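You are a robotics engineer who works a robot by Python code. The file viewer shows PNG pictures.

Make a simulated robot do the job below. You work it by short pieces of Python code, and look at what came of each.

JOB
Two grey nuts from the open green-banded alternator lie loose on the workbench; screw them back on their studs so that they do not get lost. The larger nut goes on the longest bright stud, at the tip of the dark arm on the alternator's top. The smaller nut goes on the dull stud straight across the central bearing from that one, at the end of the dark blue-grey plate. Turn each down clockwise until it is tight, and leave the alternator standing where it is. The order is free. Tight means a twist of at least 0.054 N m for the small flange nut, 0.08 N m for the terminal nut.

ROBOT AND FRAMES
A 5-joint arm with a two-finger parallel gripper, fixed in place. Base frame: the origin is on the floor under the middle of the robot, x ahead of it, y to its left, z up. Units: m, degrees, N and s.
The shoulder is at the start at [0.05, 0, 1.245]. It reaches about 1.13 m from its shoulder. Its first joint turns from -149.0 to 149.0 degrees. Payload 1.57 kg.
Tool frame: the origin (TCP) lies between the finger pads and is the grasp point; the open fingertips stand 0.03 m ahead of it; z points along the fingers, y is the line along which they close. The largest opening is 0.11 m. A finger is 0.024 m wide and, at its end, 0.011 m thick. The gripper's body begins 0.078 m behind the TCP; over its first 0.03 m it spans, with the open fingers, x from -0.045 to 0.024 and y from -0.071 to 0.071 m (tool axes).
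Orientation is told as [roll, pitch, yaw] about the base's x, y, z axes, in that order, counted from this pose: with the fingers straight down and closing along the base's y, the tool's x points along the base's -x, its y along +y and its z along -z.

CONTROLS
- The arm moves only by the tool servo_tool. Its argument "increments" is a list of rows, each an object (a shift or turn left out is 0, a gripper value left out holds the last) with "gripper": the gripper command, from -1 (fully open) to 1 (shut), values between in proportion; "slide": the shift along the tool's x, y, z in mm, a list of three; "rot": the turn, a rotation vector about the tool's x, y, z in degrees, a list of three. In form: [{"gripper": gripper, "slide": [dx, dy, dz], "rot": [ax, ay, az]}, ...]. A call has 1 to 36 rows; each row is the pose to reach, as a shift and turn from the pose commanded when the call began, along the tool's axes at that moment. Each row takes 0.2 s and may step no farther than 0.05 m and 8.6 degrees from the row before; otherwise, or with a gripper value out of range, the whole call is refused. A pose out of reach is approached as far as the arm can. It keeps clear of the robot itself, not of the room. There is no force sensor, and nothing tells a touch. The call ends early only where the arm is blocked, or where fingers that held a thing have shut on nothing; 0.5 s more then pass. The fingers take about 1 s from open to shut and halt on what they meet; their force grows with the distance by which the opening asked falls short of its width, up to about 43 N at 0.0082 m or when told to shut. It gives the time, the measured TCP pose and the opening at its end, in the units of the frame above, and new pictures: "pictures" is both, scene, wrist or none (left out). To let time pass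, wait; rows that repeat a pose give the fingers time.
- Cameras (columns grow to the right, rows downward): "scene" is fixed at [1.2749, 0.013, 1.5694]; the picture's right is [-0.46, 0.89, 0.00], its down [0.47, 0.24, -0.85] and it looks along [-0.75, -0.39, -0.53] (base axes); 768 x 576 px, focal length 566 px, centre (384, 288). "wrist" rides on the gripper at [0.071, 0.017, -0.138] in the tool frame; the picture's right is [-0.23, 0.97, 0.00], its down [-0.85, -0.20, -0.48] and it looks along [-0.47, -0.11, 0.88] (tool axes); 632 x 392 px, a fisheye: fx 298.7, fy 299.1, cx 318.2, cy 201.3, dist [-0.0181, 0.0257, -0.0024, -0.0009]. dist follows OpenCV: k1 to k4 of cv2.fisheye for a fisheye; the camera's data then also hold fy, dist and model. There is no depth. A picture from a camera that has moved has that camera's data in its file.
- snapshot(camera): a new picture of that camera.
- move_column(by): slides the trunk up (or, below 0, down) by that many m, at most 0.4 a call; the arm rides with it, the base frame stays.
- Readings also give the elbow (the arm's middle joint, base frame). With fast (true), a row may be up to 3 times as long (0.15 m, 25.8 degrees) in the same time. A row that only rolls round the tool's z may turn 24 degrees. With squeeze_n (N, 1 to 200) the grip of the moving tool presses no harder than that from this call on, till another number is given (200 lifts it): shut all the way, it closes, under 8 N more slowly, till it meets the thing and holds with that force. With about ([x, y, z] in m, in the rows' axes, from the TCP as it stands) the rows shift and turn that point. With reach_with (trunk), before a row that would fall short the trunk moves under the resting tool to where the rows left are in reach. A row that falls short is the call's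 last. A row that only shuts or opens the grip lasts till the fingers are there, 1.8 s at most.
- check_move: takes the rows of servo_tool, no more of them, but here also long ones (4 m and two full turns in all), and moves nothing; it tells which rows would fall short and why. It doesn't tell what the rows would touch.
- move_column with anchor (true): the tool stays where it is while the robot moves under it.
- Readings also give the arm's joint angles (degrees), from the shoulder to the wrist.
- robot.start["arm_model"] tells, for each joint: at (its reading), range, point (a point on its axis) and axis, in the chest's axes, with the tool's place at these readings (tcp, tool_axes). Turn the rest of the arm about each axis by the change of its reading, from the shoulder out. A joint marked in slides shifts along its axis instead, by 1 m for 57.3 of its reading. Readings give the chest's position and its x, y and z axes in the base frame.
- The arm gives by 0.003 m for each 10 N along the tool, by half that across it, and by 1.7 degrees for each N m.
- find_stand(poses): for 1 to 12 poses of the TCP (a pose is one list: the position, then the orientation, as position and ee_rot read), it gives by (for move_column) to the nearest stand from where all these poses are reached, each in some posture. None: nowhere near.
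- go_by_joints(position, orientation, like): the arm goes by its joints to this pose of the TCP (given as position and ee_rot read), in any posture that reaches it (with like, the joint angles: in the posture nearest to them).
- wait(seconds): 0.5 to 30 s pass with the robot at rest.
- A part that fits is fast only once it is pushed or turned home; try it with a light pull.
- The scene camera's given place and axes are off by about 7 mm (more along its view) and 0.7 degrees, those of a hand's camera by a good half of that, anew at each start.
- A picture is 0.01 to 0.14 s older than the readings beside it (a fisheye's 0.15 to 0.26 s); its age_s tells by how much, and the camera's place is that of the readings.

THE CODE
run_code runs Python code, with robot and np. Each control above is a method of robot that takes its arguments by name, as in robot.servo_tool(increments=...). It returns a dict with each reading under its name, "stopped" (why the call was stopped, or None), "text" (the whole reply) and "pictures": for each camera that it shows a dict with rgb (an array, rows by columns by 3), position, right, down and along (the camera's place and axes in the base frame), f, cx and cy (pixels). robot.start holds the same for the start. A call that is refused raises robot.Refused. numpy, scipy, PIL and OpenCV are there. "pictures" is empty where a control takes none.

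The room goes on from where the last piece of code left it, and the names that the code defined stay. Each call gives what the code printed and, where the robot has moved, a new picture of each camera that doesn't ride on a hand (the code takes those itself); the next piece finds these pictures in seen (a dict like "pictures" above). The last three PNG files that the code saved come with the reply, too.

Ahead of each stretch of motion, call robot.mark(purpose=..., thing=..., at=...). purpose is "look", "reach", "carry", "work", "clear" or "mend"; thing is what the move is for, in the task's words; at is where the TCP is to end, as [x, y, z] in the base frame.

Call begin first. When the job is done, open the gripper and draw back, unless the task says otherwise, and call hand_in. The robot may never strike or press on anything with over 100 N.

Request:
begin()

```text
The code runs in /workdir/runs/start0.
clock: 0.0
position: [0.8216, 0.0036, 1.0072]
ee_rot: [0.0, 0.0, 0.0]
finger_gap: 0.1097
joint angles: [-0.3, 0.0, 0.0, 14.4, 0.0, -90.0, 0.3]
elbow: [0.72, 0.0043, 1.2434]
trunk travel left (down, up): [-0.74, 0.23]
chest position: [0.0003, -0.0002, 1.2453]
chest axes: [[1.0, 0.0, 0.0001], [0.0, 1.0, 0.0], [-0.0001, 0.0, 1.0]]
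at 0 s; pictures: scene
```

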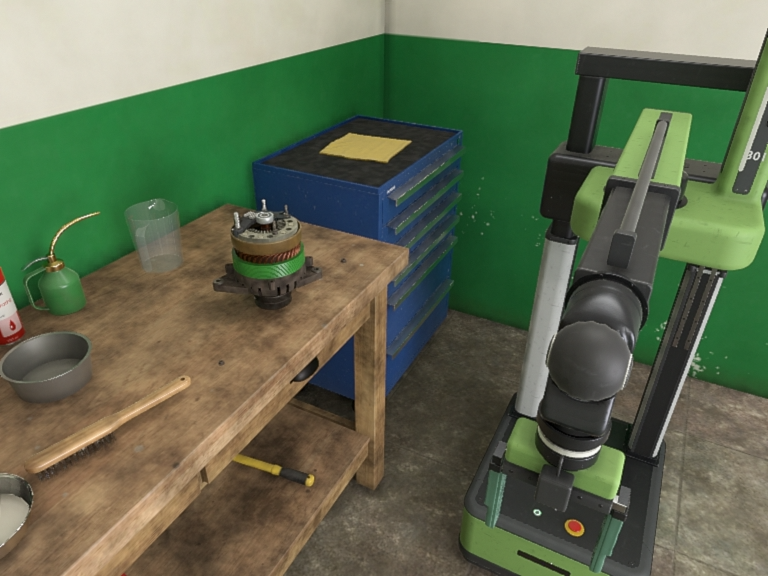

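```python
import json, cv2
from PIL import Image
s=robot.start
for k,v in s.items():
    if k!='pictures': print(k, v)
for k,v in s['pictures'].items():
    print(k,{a:b for a,b in v.items() if a!='rgb'})
sc=s['pictures']['scene']
im=Image.fromarray(sc['rgb'])
im.crop((190,180,390,380)).resize((1000,1000),Image.BICUBIC).save('a.png')
w=robot.snapshot(camera='wrist')
print(w['text'])
wp=w['pictures']['wrist']
print({a:b for a,b in wp.items() if a!='rgb'})
Image.fromarray(wp['rgb']).save('w.png')
```

```text
stopped None
text clock: 0.0
position: [0.8216, 0.0036, 1.0072]
ee_rot: [0.0, 0.0, 0.0]
finger_gap: 0.1097
joint angles: [-0.3, 0.0, 0.0, 14.4, 0.0, -90.0, 0.3]
elbow: [0.72, 0.0043, 1.2434]
trunk travel left (down, up): [-0.74, 0.23]
chest position: [0.0003, -0.0002, 1.2453]
chest axes: [[1.0, 0.0, 0.0001], [0.0, 1.0, 0.0], [-0.0001, 0.0, 1.0]]
clock 0.0
position [0.8216, 0.0036, 1.0072]
ee_rot [0.0, 0.0, 0.0]
finger_gap 0.1097
joint angles [-0.3, 0.0, 0.0, 14.4, 0.0, -90.0, 0.3]
elbow [0.72, 0.0043, 1.2434]
trunk travel left (down, up) [-0.74, 0.23]
chest position [0.0003, -0.0002, 1.2453]
chest axes [[1.0, 0.0, 0.0001], [0.0, 1.0, 0.0], [-0.0001, 0.0, 1.0]]
arm_model {'at': [-0.31, 0.0, 0.0, 14.38, -0.01, -89.98, 0.33], 'range': [[-147.0, 147.0], [0.0, 0.0], [0.0, 0.0], [0.0, 22.0], [-164.0, 164.0], [-115.0, 115.0], [-172.0, 172.0]], 'point': [[0.0501, 0.0, -0.1099], [0.0501, 0.0, 0.0001], [0.4501, 0.0021, 0.0001], [0.7211, 0.0036, 0.0001], [0.7211, 0.0036, 0.0001], [0.8211, 0.0041, 0.0001], [0.8211, 0.0041, -0.0649]], 'axis': [[-0.0001, 0.0, -1.0], [0.0, 0.0, 0.0], [0.0, 0.0, 0.0], [1.0, 0.0054, 0.0], [1.0, 0.0054, 0.0], [0.0054, -1.0, 0.0002], [0.0002, -0.0002, -1.0]], 'slides': [False, False, False, True, False, False, False], 'tcp': [0.8212, 0.0041, -0.2379], 'tool_axes':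 [[-1.0, 0.0003, -0.0002], [0.0003, 1.0, -0.0002], [0.0002, -0.0002, -1.0]]}
scene {'position': array([1.2749, 0.013 , 1.5694]), 'right': array([-0.4632,  0.8863,  0.    ]), 'down': array([ 0.468 ,  0.2446, -0.8492]), 'along': array([-0.7526, -0.3933, -0.528 ]), 'f': 565.7, 'cx': 384.0, 'cy': 288.0, 'age_s': 0.029}
wrist {'position': array([0.7488, 0.0227, 1.1422]), 'right': array([0.2263, 0.9741, 0.0012]), 'down': array([ 0.8551, -0.1993,  0.4786]), 'along': array([ 0.4664, -0.1073, -0.8781]), 'f': 298.7, 'cx': 318.2, 'cy': 201.3, 'fy': 299.1, 'dist': array([-0.0181,  0.0257, -0.0024, -0.0009]), 'model': 'fisheye', 'age_s': 0.219}
taken
{'position': array([0.7488, 0.0227, 1.1422]), 'right': array([0.2263, 0.9741, 0.0012]), 'down': array([ 0.8551, -0.1993,  0.4786]), 'along': array([ 0.4664, -0.1073, -0.8781]), 'f': 298.7, 'cx': 318.2, 'cy': 201.3, 'fy': 299.1, 'dist': array([-0.0181,  0.0257, -0.0024, -0.0009]), 'model': 'fisheye', 'age_s': 0.219}
at 0 s; pictures: a.png, w.png
```

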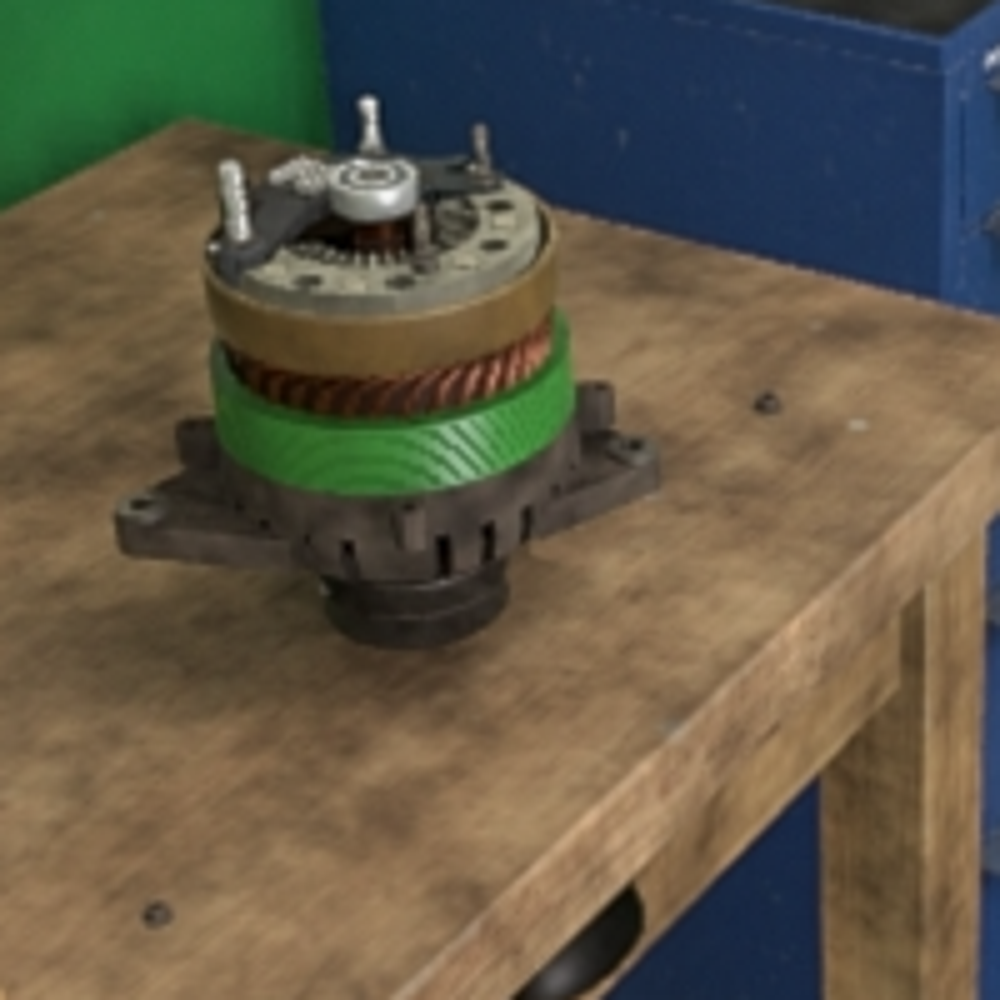

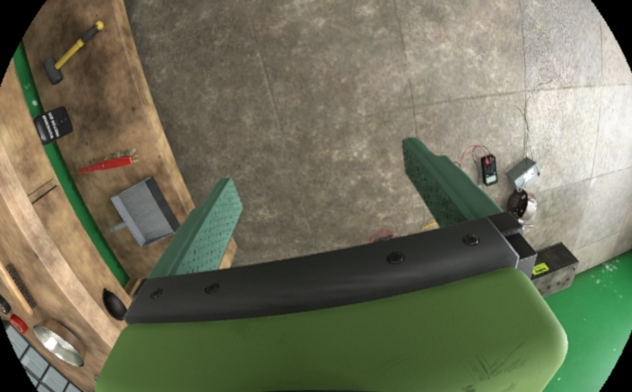

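```python
from scipy.spatial.transform import Rotation as Rot
from scipy.optimize import least_squares
def ray(c,u,v):
    if c.get('model')=='fisheye':
        x=(u-c['cx'])/c['f']; y=(v-c['cy'])/c['fy']
        td=np.hypot(x,y); k=c['dist']; t=td
        for _ in range(20):
            t=t-(t*(1+k[0]*t**2+k[1]*t**4+k[2]*t**6+k[3]*t**8)-td)/(1+3*k[0]*t**2+5*k[1]*t**4+7*k[2]*t**6+9*k[3]*t**8)
        d=np.array([np.sin(t)*x/max(td,1e-9),np.sin(t)*y/max(td,1e-9),np.cos(t)])
    else:
        d=np.array([(u-c['cx'])/c['f'],(v-c['cy'])/c['f'],1.0])
    d=d[0]*np.array(c['right'])+d[1]*np.array(c['down'])+d[2]*np.array(c['along'])
    return d/np.linalg.norm(d)
def proj(c,P):
    P=np.asarray(P,float)-c['position']
    x=P@c['right'];y=P@c['down'];z=P@c['along']
    if c.get('model')=='fisheye':
        r=np.hypot(x,y);t=np.arctan2(r,z);k=c['dist']
        td=t*(1+k[0]*t**2+k[1]*t**4+k[2]*t**6+k[3]*t**8)
        return np.stack([c['cx']+c['f']*td*x/r,c['cy']+c['fy']*td*y/r],-1)
    return np.stack([c['cx']+c['f']*x/z,c['cy']+c['f']*y/z],-1)
def onz(c,u,v,z):
    d=ray(c,u,v);return c['position']+d*(z-c['position'][2])/d[2]
def tri(obs):
    A=np.zeros((3,3));b=np.zeros(3)
    for c,u,v in obs:
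        d=ray(c,u,v);M=np.eye(3)-np.outer(d,d);A+=M;b+=M@c['position']
    P=np.linalg.solve(A,b)
    return P,[np.round(proj(c,P)-[u,v],2) for c,u,v in obs]
def crop(c,u0,v0,u1,v1,s,name=None,grid=10,gamma=1.0):
    a=c['rgb'][v0:v1,u0:u1]
    if gamma!=1: a=(255*(a/255.)**gamma).astype(np.uint8)
    a=cv2.resize(a,None,fx=s,fy=s,interpolation=cv2.INTER_CUBIC).copy()
    for u in range((u0//grid+1)*grid,u1,grid):
        x=int((u-u0+.5)*s); cv2.line(a,(x,0),(x,8),(255,255,0),1); cv2.putText(a,str(u),(x-12,20),0,0.4,(255,255,0),1)
    for v in range((v0//grid+1)*grid,v1,grid):
        y=int((v-v0+.5)*s); cv2.line(a,(0,y),(8,y),(255,255,0),1); cv2.putText(a,str(v),(10,y+4),0,0.4,(255,255,0),1)
    if name: Image.fromarray(a).save(name)
    return a
np.set_printoptions(precision=4,suppress=True)
print('leg foot',onz(sc,372,490,0),onz(sc,383,478,0),onz(sc,356,482,0))
for z in (0.8,0.85,0.9,0.95):
    print(z,'corner',onz(sc,409,249,z),'edge',onz(sc,62,575,z),'nutA',onz(sc,343,260,z),'nutB',onz(sc,221,362.5,z),'alt',onz(sc,273,299,z))
crop(sc,0,150,450,576,2,'a.png',50)
crop(wp,0,0,316,392,3,'w.png',20)
```

```text
leg foot [ 0.188  -0.6002  0.    ] [ 0.1274 -0.5905  0.    ] [ 0.1845 -0.6638  0.    ]
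0.8 corner [-0.045 -0.595  0.8  ] edge [ 1.0731 -0.6078  0.8   ] nutA [ 0.0998 -0.7306  0.8   ] nutB [ 0.6045 -0.7283  0.8   ] alt [ 0.3528 -0.7817  0.8   ]
0.85 corner [ 0.0408 -0.5555  0.85  ] edge [ 1.0862 -0.5675  0.85  ] nutA [ 0.1762 -0.6822  0.85  ] nutB [ 0.6481 -0.6801  0.85  ] alt [ 0.4127 -0.7301  0.85  ]
0.9 corner [ 0.1266 -0.516   0.9   ] edge [ 1.0993 -0.5271  0.9   ] nutA [ 0.2526 -0.6339  0.9   ] nutB [ 0.6916 -0.6319  0.9   ] alt [ 0.4726 -0.6785  0.9   ]
0.95 corner [ 0.2123 -0.4765  0.95  ] edge [ 1.1124 -0.4868  0.95  ] nutA [ 0.3289 -0.5856  0.95  ] nutB [ 0.7352 -0.5838  0.95  ] alt [ 0.5325 -0.6268  0.95  ]
at 0 s; pictures: a.png, w.png
```

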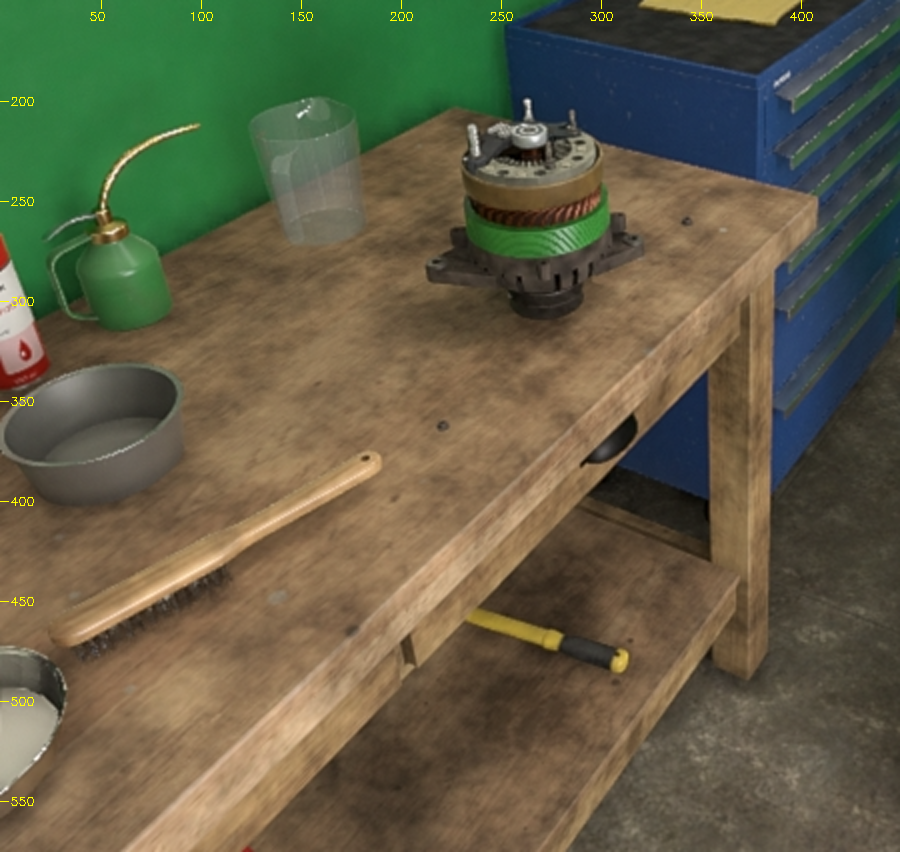

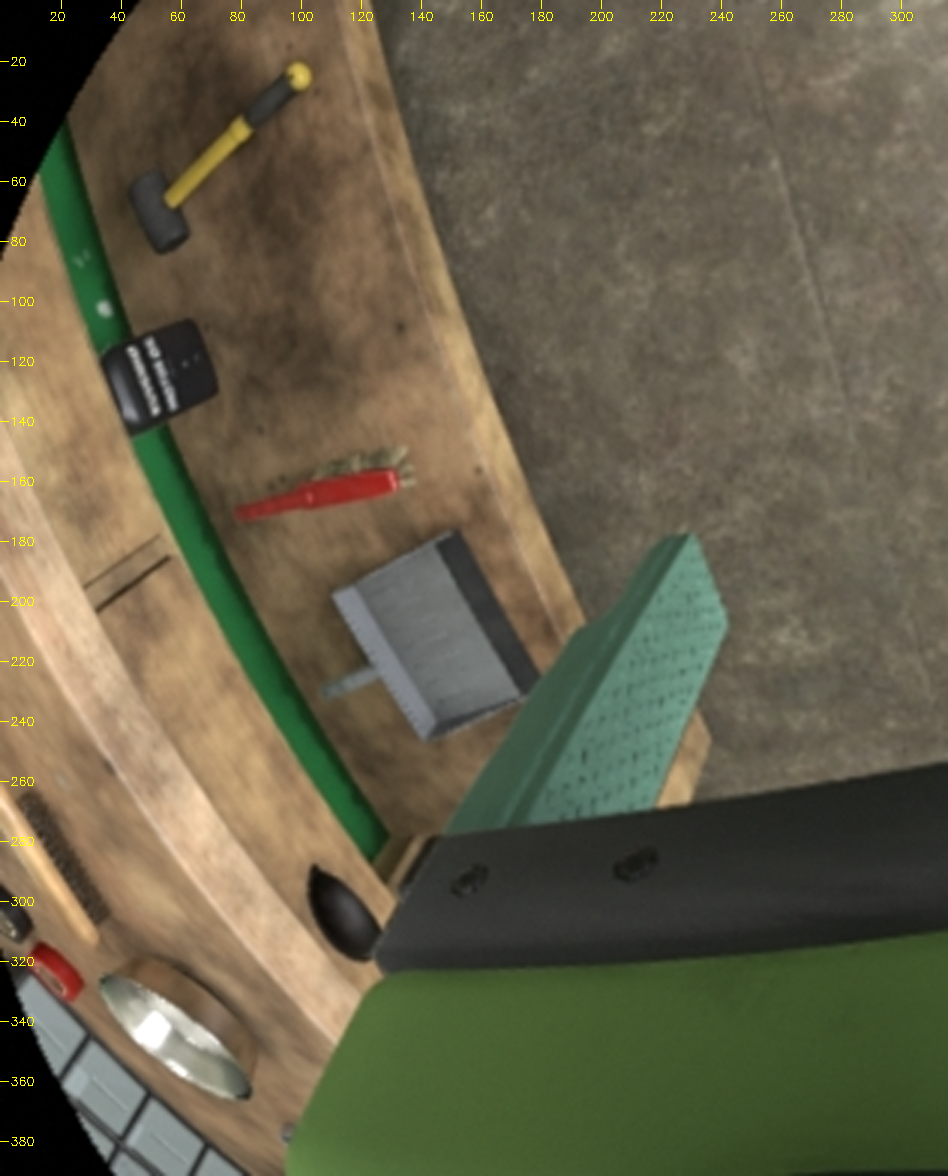

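```python
print(tri([(sc,175,465),(wp,36,255)]))
print(tri([(sc,28,468),(wp,31,314)]))
print(tri([(sc,309.5,480),(wp,100,25)]))
for z in (0.88,0.9,0.92):
    print(z,'nutA',onz(sc,343,260,z),'nutB',onz(sc,221,362.5,z),'alt',onz(sc,273,299,z))
for z in (1.05,1.08,1.1,1.12):
    print(z,'bearing',onz(sc,264,214.5,z),'bigstud',onz(sc,235.5,212.5,z),'small',onz(sc,285.3,205,z))
for p in ([0.69,-0.63,1.1,0,0,-45],[0.69,-0.63,0.93,0,0,-45],[0.25,-0.63,0.93,0,0,-70],[0.47,-0.68,1.2,0,0,-60]):
    print(p,robot.find_stand(poses=[p])['text'])
print(robot.check_move(increments=[{'slide':[0,0,-20]},{'slide':[0,0,-50]},{'slide':[0,0,-100]},{'slide':[100,-600,-100]}])['text'])
```

```text
(array([ 0.8897, -0.5589,  0.8593]), [array([0.18, 2.85]), array([-2.05,  0.02])])
(array([ 1.0161, -0.718 ,  0.8942]), [array([-0.08,  4.43]), array([-2.44,  0.2 ])])
(array([ 0.3629, -0.7171,  0.1651]), [array([0.4 , 1.66]), array([-1.19, -0.22])])
0.88 nutA [ 0.222  -0.6532  0.88  ] nutB [ 0.6742 -0.6512  0.88  ] alt [ 0.4486 -0.6991  0.88  ]
0.9 nutA [ 0.2526 -0.6339  0.9   ] nutB [ 0.6916 -0.6319  0.9   ] alt [ 0.4726 -0.6785  0.9   ]
0.92 nutA [ 0.2831 -0.6146  0.92  ] nutB [ 0.7091 -0.6127  0.92  ] alt [ 0.4966 -0.6578  0.92  ]
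1.05 bearing [ 0.3856 -0.7494  1.05  ] bigstud [ 0.4063 -0.812   1.05  ] small [ 0.3215 -0.7387  1.05  ]
1.08 bearing [ 0.4369 -0.7054  1.08  ] bigstud [ 0.4564 -0.7643  1.08  ] small [ 0.3766 -0.6953  1.08  ]
1.1 bearing [ 0.4712 -0.676   1.1   ] bigstud [ 0.4899 -0.7325  1.1   ] small [ 0.4133 -0.6663  1.1   ]
1.12 bearing [ 0.5054 -0.6467  1.12  ] bigstud [ 0.5233 -0.7008  1.12  ] small [ 0.45   -0.6374  1.12  ]
[0.69, -0.63, 1.1, 0, 0, -45] by: None
[0.69, -0.63, 0.93, 0, 0, -45] by: None
[0.25, -0.63, 0.93, 0, 0, -70] by: None
[0.47, -0.68, 1.2, 0, 0, -60] by: None
would fall short: row 1, 2, 3, 4 (row 1: the arm can't take that pose from this posture; short by 0.02 m and 0.0 degrees; the last pose is in reach with the trunk moved by 0.1 m; with reach_with the robot looks for a place from which the rows are in reach)
at 0 s; pictures: scene
```

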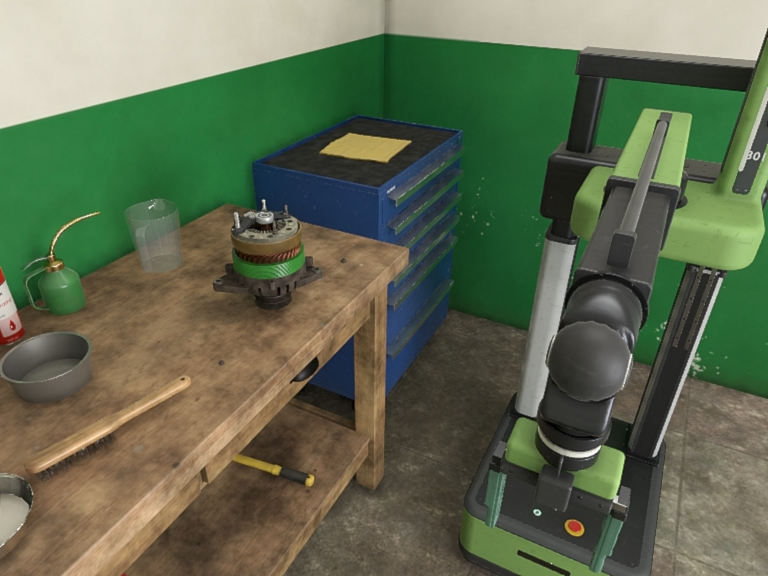

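```python
for dz in (1,2,3,5,10,-5):
    print(dz,robot.check_move(increments=[{'slide':[0,0,dz]}])['text'])
for dx in (125,130,133,136,140):
    print(dx,robot.check_move(increments=[{'slide':[-dx,0,0]}])['text'])
print(robot.find_stand(poses=[[0.47,-0.68,1.1072,0,0,-60]])['text'])
print(robot.find_stand(poses=[[0.47,-0.68,1.1272,0,0,-60]])['text'])
help(robot.servo_tool)
print([a for a in dir(robot) if not a.startswith('_')])
crop(sc,205,345,240,380,20,'a.png',5)
crop(sc,325,243,360,278,20,'b.png',5)
crop(sc,470,420,650,576,5,'c.png',20)
```

```text
1 every row is in reach
2 every row is in reach
3 every row is in reach
5 would fall short: row 1 (row 1: the arm can't take that pose from this posture; short by 0.005 m and 0.0 degrees; no clear posture reaches the last pose from here; with reach_with the robot looks for a place from which the rows are in reach)
10 would fall short: row 1 (row 1: the arm can't take that pose from this posture; short by 0.01 m and 0.0 degrees; no clear posture reaches the last pose from here; with reach_with the robot looks for a place from which the rows are in reach)
-5 would fall short: row 1 (row 1: the arm can't take that pose from this posture; short by 0.005 m and 0.0 degrees; no clear posture reaches the last pose from here; with reach_with the robot looks for a place from which the rows are in reach)
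125 every row is in reach
130 would fall short: row 1 (row 1: joint 2 at its end (1 is at the shoulder); short by 0.005 m and 0.0 degrees; no clear posture reaches the last pose from here; with reach_with the robot looks for a place from which the rows are in reach)
133 would fall short: row 1 (row 1: joint 2 at its end (1 is at the shoulder); short by 0.008 m and 0.0 degrees; no clear posture reaches the last pose from here; with reach_with the robot looks for a place from which the rows are in reach)
136 would fall short: row 1 (row 1: joint 2 at its end (1 is at the shoulder); short by 0.011 m and 0.0 degrees; no clear posture reaches the last pose from here; with reach_with the robot looks for a place from which the rows are in reach)
140 would fall short: row 1 (row 1: joint 2 at its end (1 is at the shoulder); short by 0.014 m and 0.0 degrees; no clear posture reaches the last pose from here; with reach_with the robot looks for a place from which the rows are in reach)
by: 0.1
by: None
Help on function call in module __main__:

call(**given)

['Refused', 'start']
at 0 s; pictures: scene, a.png, b.png, c.png
```

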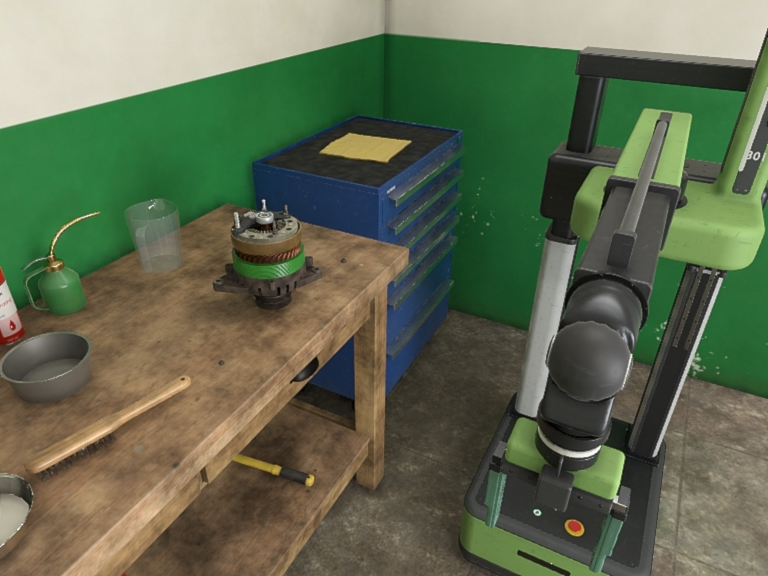

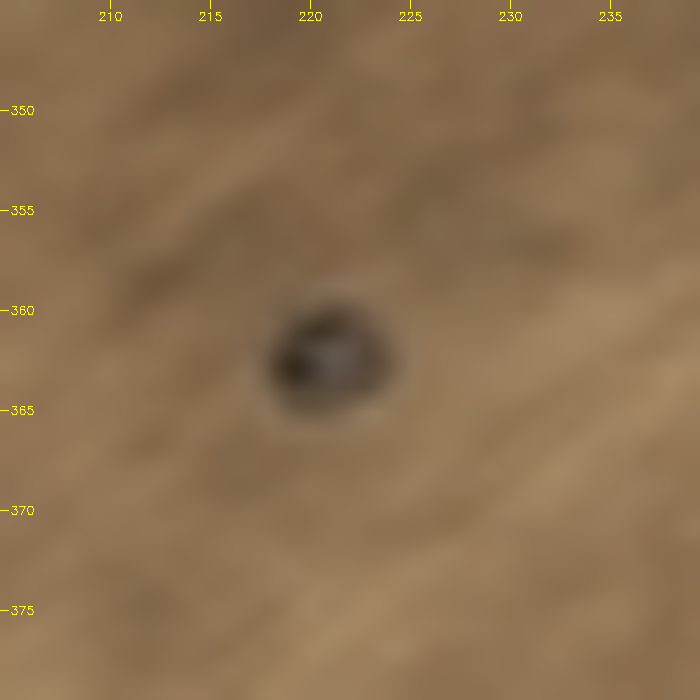

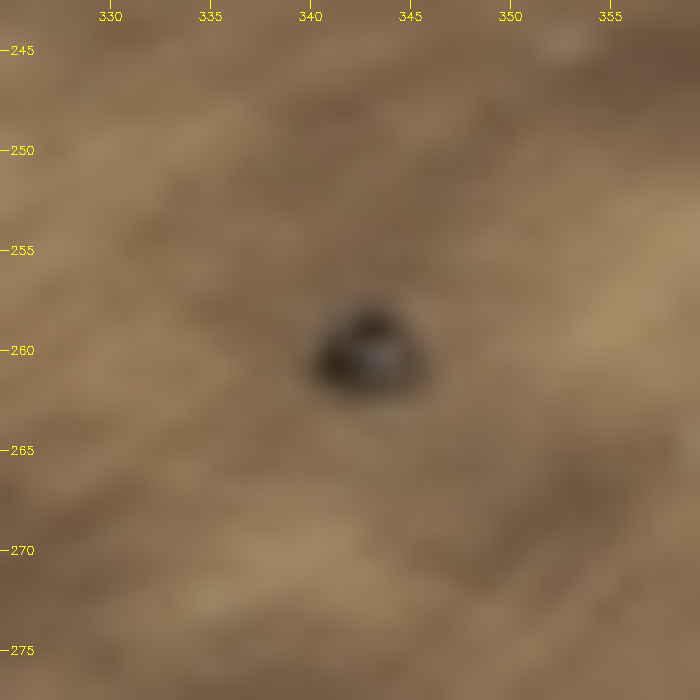

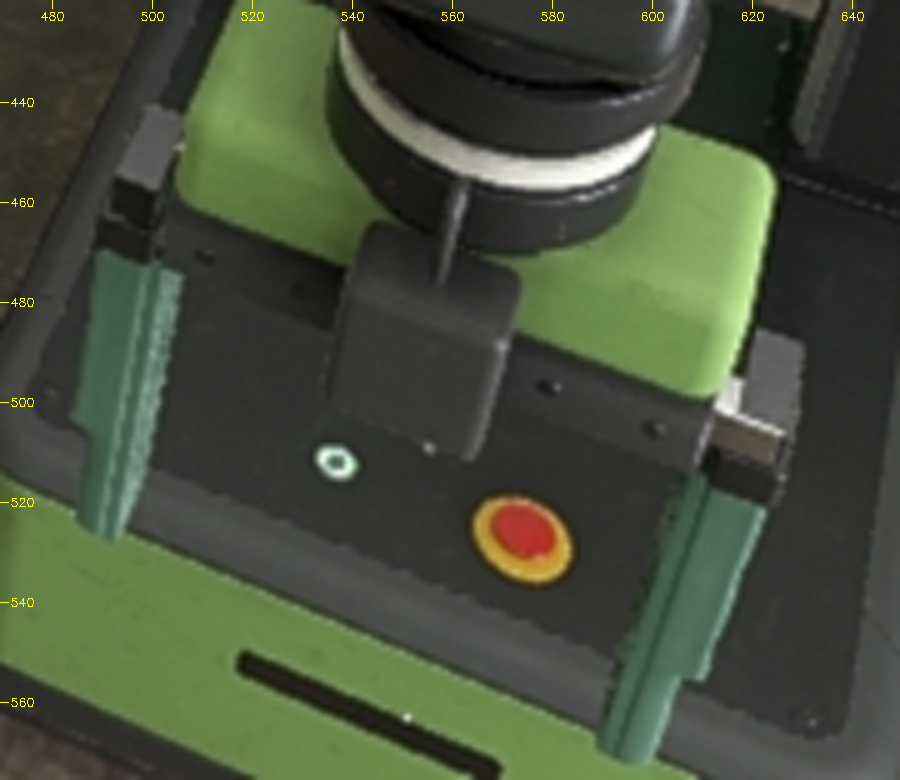

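```python
R0=np.diag([-1.,1,-1])
def Rm(rpy): return Rot.from_euler('xyz',rpy,degrees=True).as_matrix()@R0
def g_of(gap): return float(np.clip(1-2*gap/0.11,-1,1))
cmd={'p':np.array(s['position']),'yaw':0.0,'gap':0.11}
last=s
LOG=[]
def show(r):
    print('t',r['clock'],'p',r['position'],'rot',r['ee_rot'],'gap',r['finger_gap'],'j',r['joint angles'],'chest',r['chest position'][2],'stopped',r['stopped'])
def snap(tag=''):
    c=robot.snapshot(camera='wrist')['pictures']['wrist']
    c['p']=np.array(last['position']);c['rpy']=np.array(last['ee_rot']);c['gap']=last['finger_gap'];c['j']=last['joint angles'];c['tag']=tag;c['chest']=last['chest position']
    c['scene']=robot.snapshot(camera='scene')['pictures']['scene']
    LOG.append(c);return c
def ease(n):
    v=np.minimum(np.minimum(np.arange(1,n+1),np.arange(n,0,-1)),3).astype(float)
    return np.cumsum(v)/v.sum()
def move(xy=None,yaw=None,gap=None,dz=0.0,step=0.048,rstep=8.3,**kw):
    global last
    p=cmd['p'].copy()
    if xy is not None: p[:2]=xy
    p[2]+=dz
    if yaw is None: yaw=cmd['yaw']
    d=Rm([0,0,cmd['yaw']]).T@(p-cmd['p']);a=-(yaw-cmd['yaw'])
    n=1
    while True:
        e=ease(n);m=np.diff(np.r_[0,e]).max()
        if m*np.linalg.norm(d)<=step and m*abs(a)<=rstep: break
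        n+=1
    rows=[]
    for t in e:
        r={'slide':[float(x) for x in d*t*1000],'rot':[0,0,float(a*t)]}
        if gap is not None: r['gripper']=g_of(gap)
        rows.append(r)
    last=robot.servo_tool(increments=rows,**kw)
    cmd['p']=p;cmd['yaw']=yaw
    if gap is not None: cmd['gap']=gap
    show(last);return last
def col(by):
    global last
    last=robot.move_column(by=float(by));cmd['p'][2]+=by;show(last);return last
snap('start')
robot.mark(purpose='reach',thing='nearer grey nut on the workbench',at=[0.653,-0.648,0.895])
move([0.653,-0.648],yaw=-47,gap=0.03)
print(last['text'])
c=snap('hoverB')
crop(c,0,0,632,392,2,'w.png',50)
```

```text
t 1.9 p [0.7681, -0.2025, 1.0076] rot [0.3, -0.1, -14.9] gap 0.0297 j [15.8, 0.0, 0.0, 12.9, 0.2, -90.0, -1.0] chest 1.2453 stopped None
clock: 1.9
position: [0.7681, -0.2025, 1.0076]
ee_rot: [0.3, -0.1, -14.9]
finger_gap: 0.0297
joint angles: [15.8, 0.0, 0.0, 12.9, 0.2, -90.0, -1.0]
elbow: [0.6712, -0.1751, 1.2463]
out of reach, approached as far as the arm can: row 6 (row 6: the arm can't take that pose from this posture; short by 0.012 m and 1.0 degrees)
joints allow a turn about the tool's z of: [170.0, -170.0]
trunk travel left (down, up): [-0.74, 0.23]
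chest position: [0.0003, -0.0002, 1.2453]
chest axes: [[1.0, 0.0, 0.0001], [0.0, 1.0, 0.0], [-0.0001, 0.0, 1.0]]
at 2 s; pictures: scene, w.png
```

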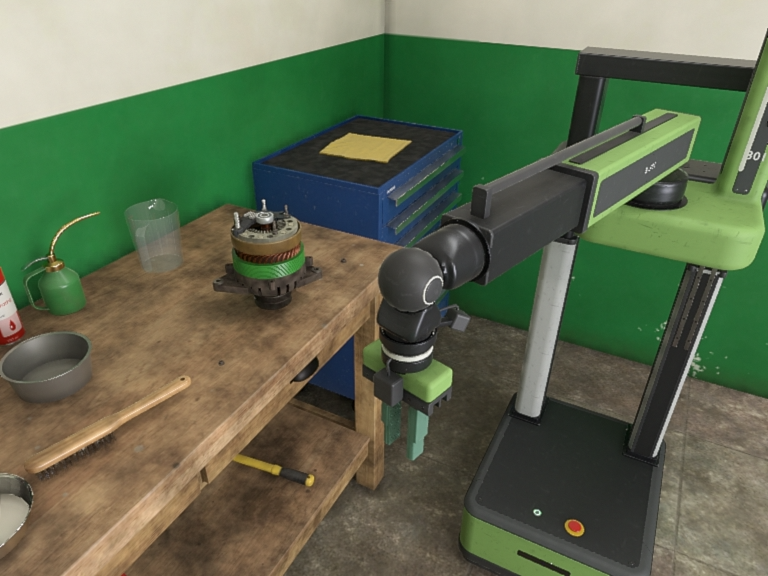

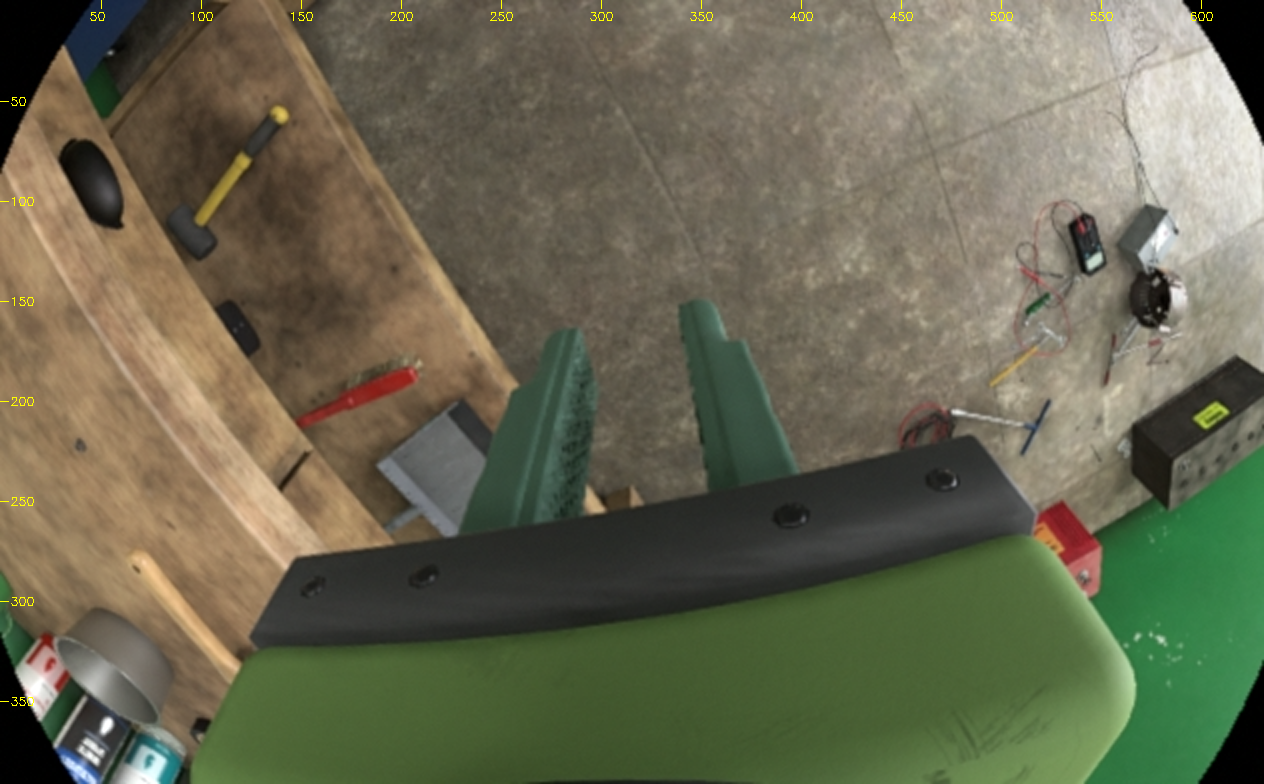

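```python
def sync():
    cmd['p']=np.array(last['position']);cmd['R']=Rm(last['ee_rot']);cmd['yaw']=last['ee_rot'][2]
sync()
def rows_to(xy=None,yaw=None,gap=None,dz=0.0,step=0.035,rstep=8.3,tilt=(0,0)):
    p=cmd['p'].copy()
    if xy is not None: p[:2]=xy
    p[2]+=dz
    if yaw is None: yaw=cmd['yaw']
    Rc=cmd['R'];y0=cmd['yaw']
    e0=Rot.from_matrix(Rc@Rm([0,0,y0]).T).as_rotvec()
    e1=np.radians([tilt[0],tilt[1],0])
    d=Rc.T@(p-cmd['p']);a=yaw-y0
    n=1
    while True:
        e=ease(n);m=np.diff(np.r_[0,e]).max()
        if m*np.linalg.norm(d)<=step and m*abs(a)<=rstep: break
        n+=1
    rows=[]
    for t in e:
        Rt=Rot.from_rotvec(e0*(1-t)+e1*t).as_matrix()@Rm([0,0,y0+a*t])
        r={'slide':[float(x) for x in d*t*1000],'rot':[float(x) for x in Rot.from_matrix(Rc.T@Rt).as_rotvec(degrees=True)]}
        if gap is not None: r['gripper']=g_of(gap)
        rows.append(r)
    return rows,p,Rt,yaw
def move(check=True,kw={},**a):
    global last
    rows,p,Rt,yaw=rows_to(**a)
    if check:
        t=robot.check_move(increments=rows)['text']
        if 'every row' not in t: print('NOT MOVED',t);return None
    last=robot.servo_tool(increments=rows,**kw)
    cmd['p']=p;cmd['yaw']=yaw;cmd['R']=Rt
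    show(last)
    if 'out of reach' in last['text'] or last['stopped']: print(last['text']);sync()
    return last
print(tri([(sc,221,362.5),(c,39.5,221.5)]))
for st in (0.048,0.04,0.035,0.03,0.025,0.02):
    rows=rows_to([0.653,-0.648],-47,step=st)[0]
    print(st,len(rows),robot.check_move(increments=rows)['text'])
```

```text
(array([ 0.6555, -0.6721,  0.8559]), [array([0.12, 1.02]), array([-1.06,  0.3 ])])
0.048 12 every row is in reach
0.04 14 every row is in reach
0.035 16 every row is in reach
0.03 18 every row is in reach
0.025 21 every row is in reach
0.02 26 every row is in reach
at 2 s; pictures: scene
```

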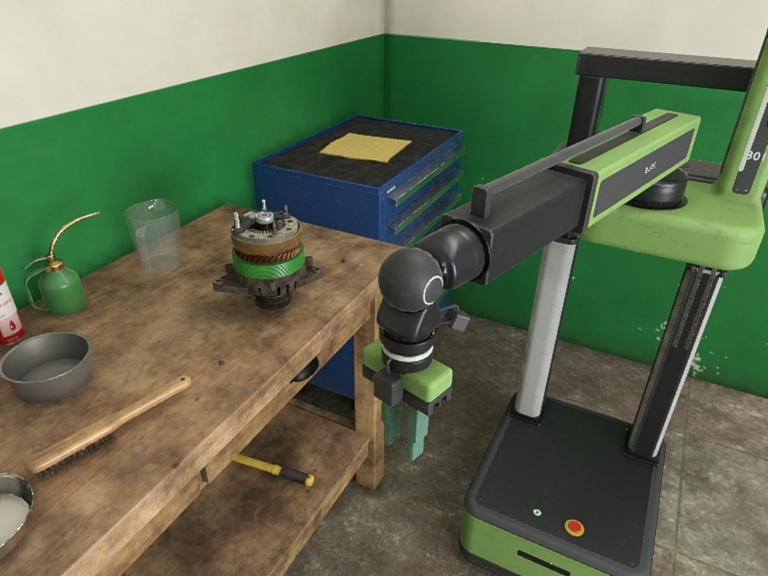

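```python
robot.mark(purpose='reach',thing='nearer grey nut on the workbench',at=[0.645,-0.661,0.888])
move(xy=[0.645,-0.661],yaw=-48,step=0.028)
c=snap('hoverB')
crop(c,0,0,632,392,2,'w.png',50)
```

```text
t 6.2 p [0.6448, -0.66, 1.0059] rot [-0.2, -0.2, -47.9] gap 0.0297 j [47.9, 0.0, 0.0, 21.1, -0.3, -89.8, 0.1] chest 1.2453 stopped None
at 6 s; pictures: scene, w.png
```

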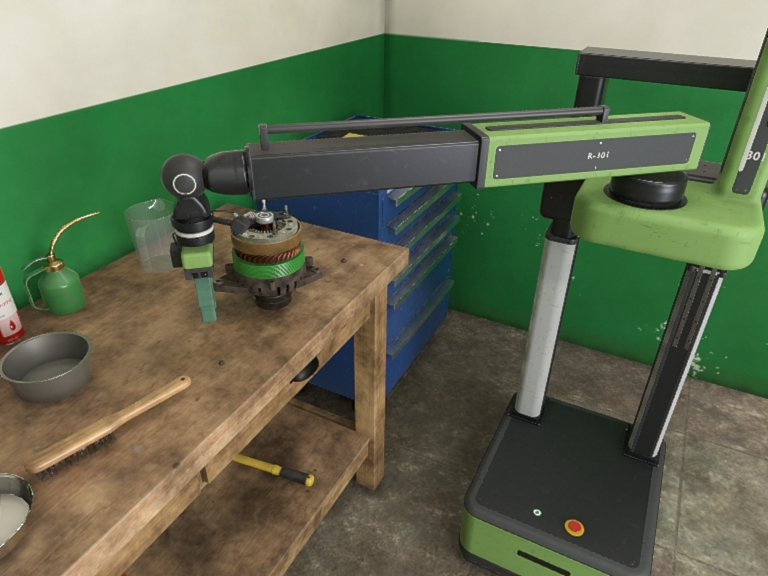

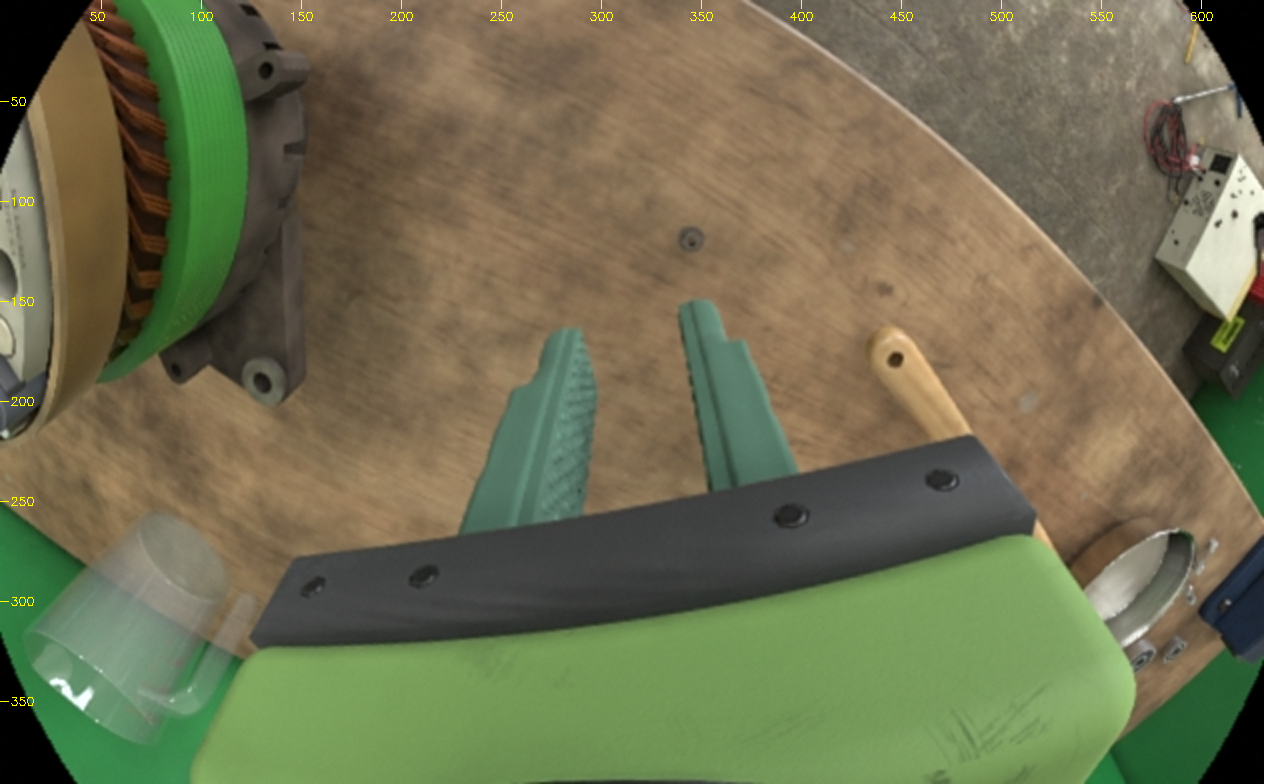

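```python
crop(c,330,104,360,134,28,'a.png',5)
print(tri([(sc,221,362.5),(LOG[1],39.5,221.5),(c,345,119)]))
print(tri([(LOG[1],39.5,221.5),(c,345,119)]))
for q in LOG:
    R=Rm(q['rpy'])
    print(R.T@(q['position']-q['p']),R.T@q['right'],R.T@q['down'],R.T@q['along'])
def tool2w(q,P): return q['p']+np.asarray(P)@Rm(q['rpy']).T
a=crop(c,240,130,400,270,7,None,10)
for x in (-0.012,0.012):
    for y in (-0.01485,0.01485,-0.02585,0.02585):
        u,v=proj(c,tool2w(c,[x,y,0.03]));print(x,y,u,v)
        cv2.circle(a,(int((u-240+.5)*7),int((v-130+.5)*7)),3,(255,0,0),-1)
Image.fromarray(a).save('b.png')
crop(c['scene'],170,260,260,380,8,'c.png',10)
print(proj(sc,tool2w(c,[0,0,0.03])))
```

```text
(array([ 0.6629, -0.6469,  0.8709]), [array([6.43, 1.01]), array([0.52, 3.  ]), array([-2.12,  8.96])])
(array([ 0.6596, -0.638 ,  0.8734]), [array([0.04, 0.14]), array([-0.16, -0.14])])
[ 0.0728  0.0191 -0.135 ] [-0.2263  0.9741 -0.0012] [-0.8551 -0.1993 -0.4786] [-0.4664 -0.1073  0.8781]
[ 0.0727  0.018  -0.1358] [-0.2248  0.9744  0.0037] [-0.8563 -0.1959 -0.4777] [-0.4648 -0.1106  0.8784]
[ 0.0711  0.0166 -0.1365] [-0.2309  0.973   0.0007] [-0.8552 -0.2025 -0.4771] [-0.464  -0.1108  0.8789]
-0.012 -0.01485 300.2566834951234 198.15404450698026
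-0.012 0.01485 346.43432419769425 188.42633983608565
-0.012 -0.02585 283.6528466438241 201.68154944000065
-0.012 0.02585 363.6902531107328 184.82247145994592
0.012 -0.01485 290.0157694341988 163.6533508803899
0.012 0.01485 338.61881939351906 152.80008437207783
0.012 -0.02585 272.6333319018314 167.74307076375996
0.012 0.02585 356.8394358730761 148.95091366414363
[220.1793 311.8989]
at 6 s; pictures: a.png, b.png, c.png
```

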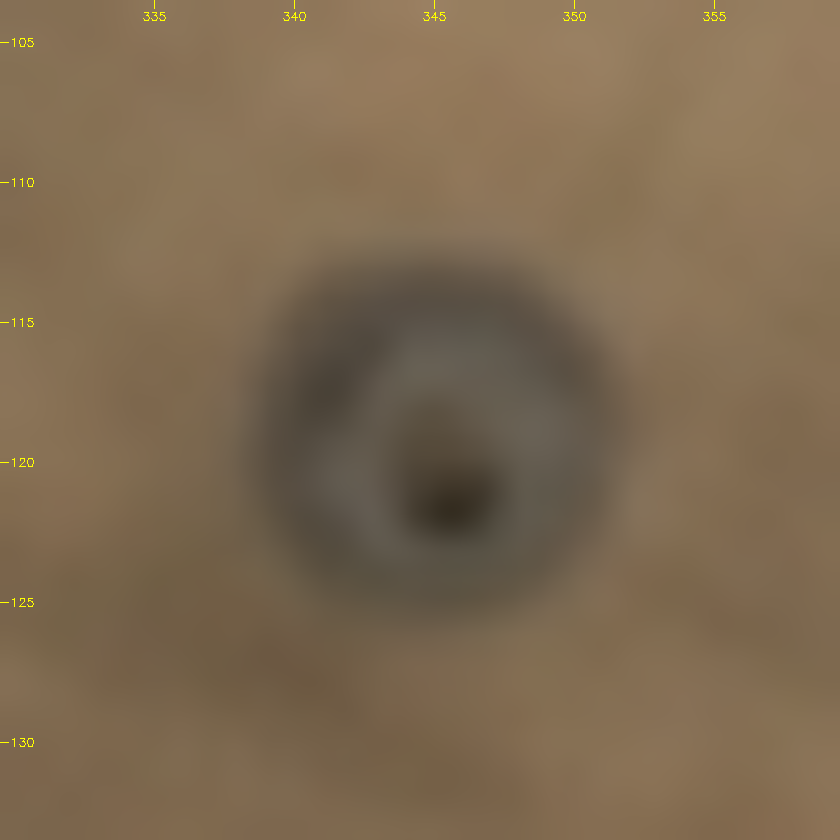

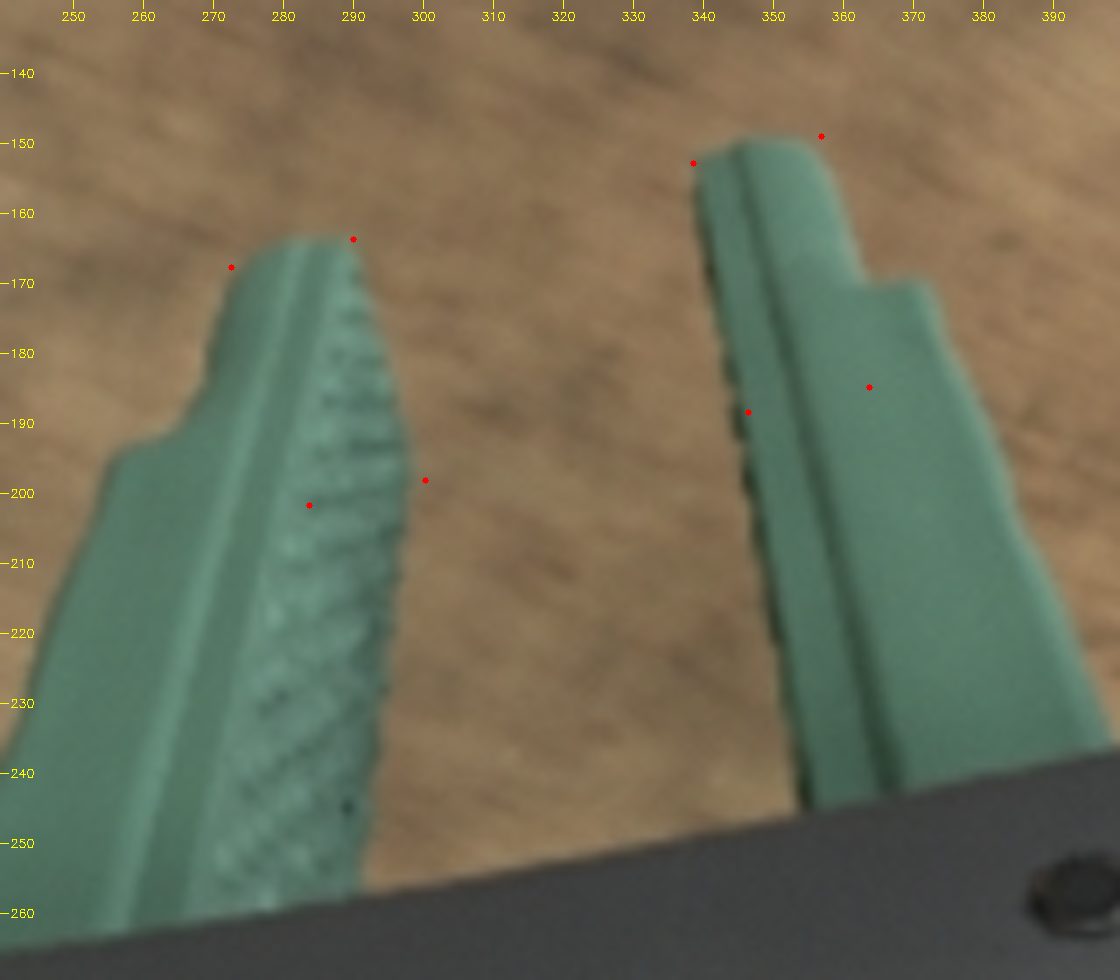

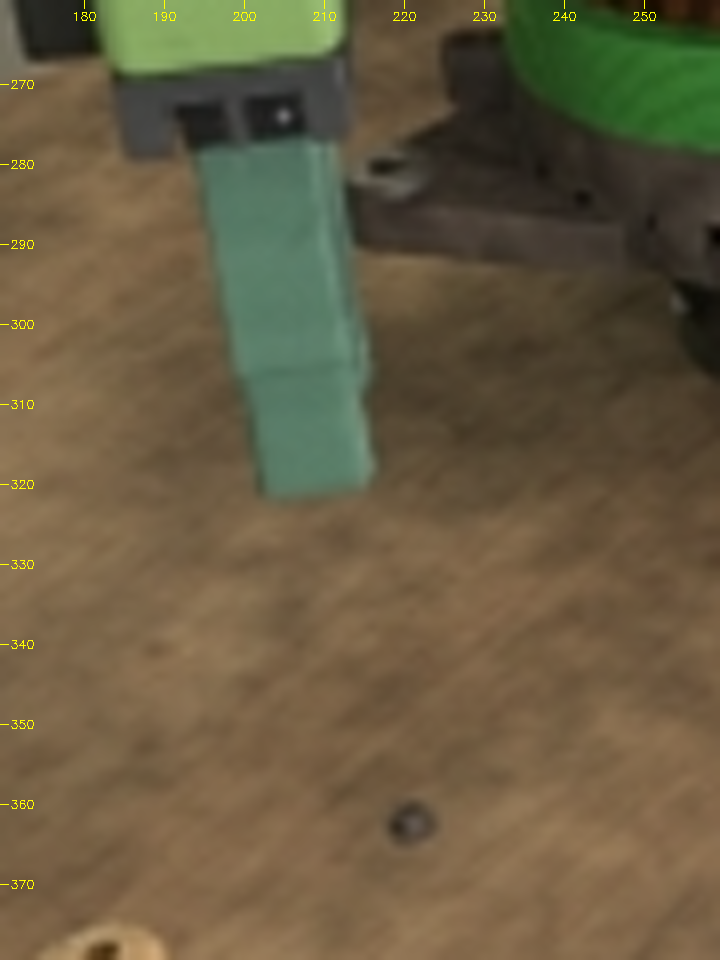

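```python
robot.mark(purpose='reach',thing='small flange nut',at=[0.6596,-0.638,0.90])
move(xy=[0.6596,-0.6385],yaw=-48,step=0.02)
c=snap('overB')
col(-0.08)
c=snap('lowB')
crop(c,0,0,632,392,2,'w.png',50)
crop(c,295,135,355,195,16,'a.png',5)
```

```text
t 7.2 p [0.6603, -0.6379, 1.0063] rot [-0.4, -0.2, -48.1] gap 0.0297 j [46.2, 0.0, 0.0, 20.7, -0.3, -89.8, 1.9] chest 1.2453 stopped None
t 8.6 p [0.6591, -0.6371, 0.9271] rot [-0.4, -0.2, -48.1] gap 0.0297 j [46.2, 0.0, 0.0, 20.7, -0.3, -89.8, 1.8] chest 1.1645 stopped None
at 9 s; pictures: scene, w.png, a.png
```

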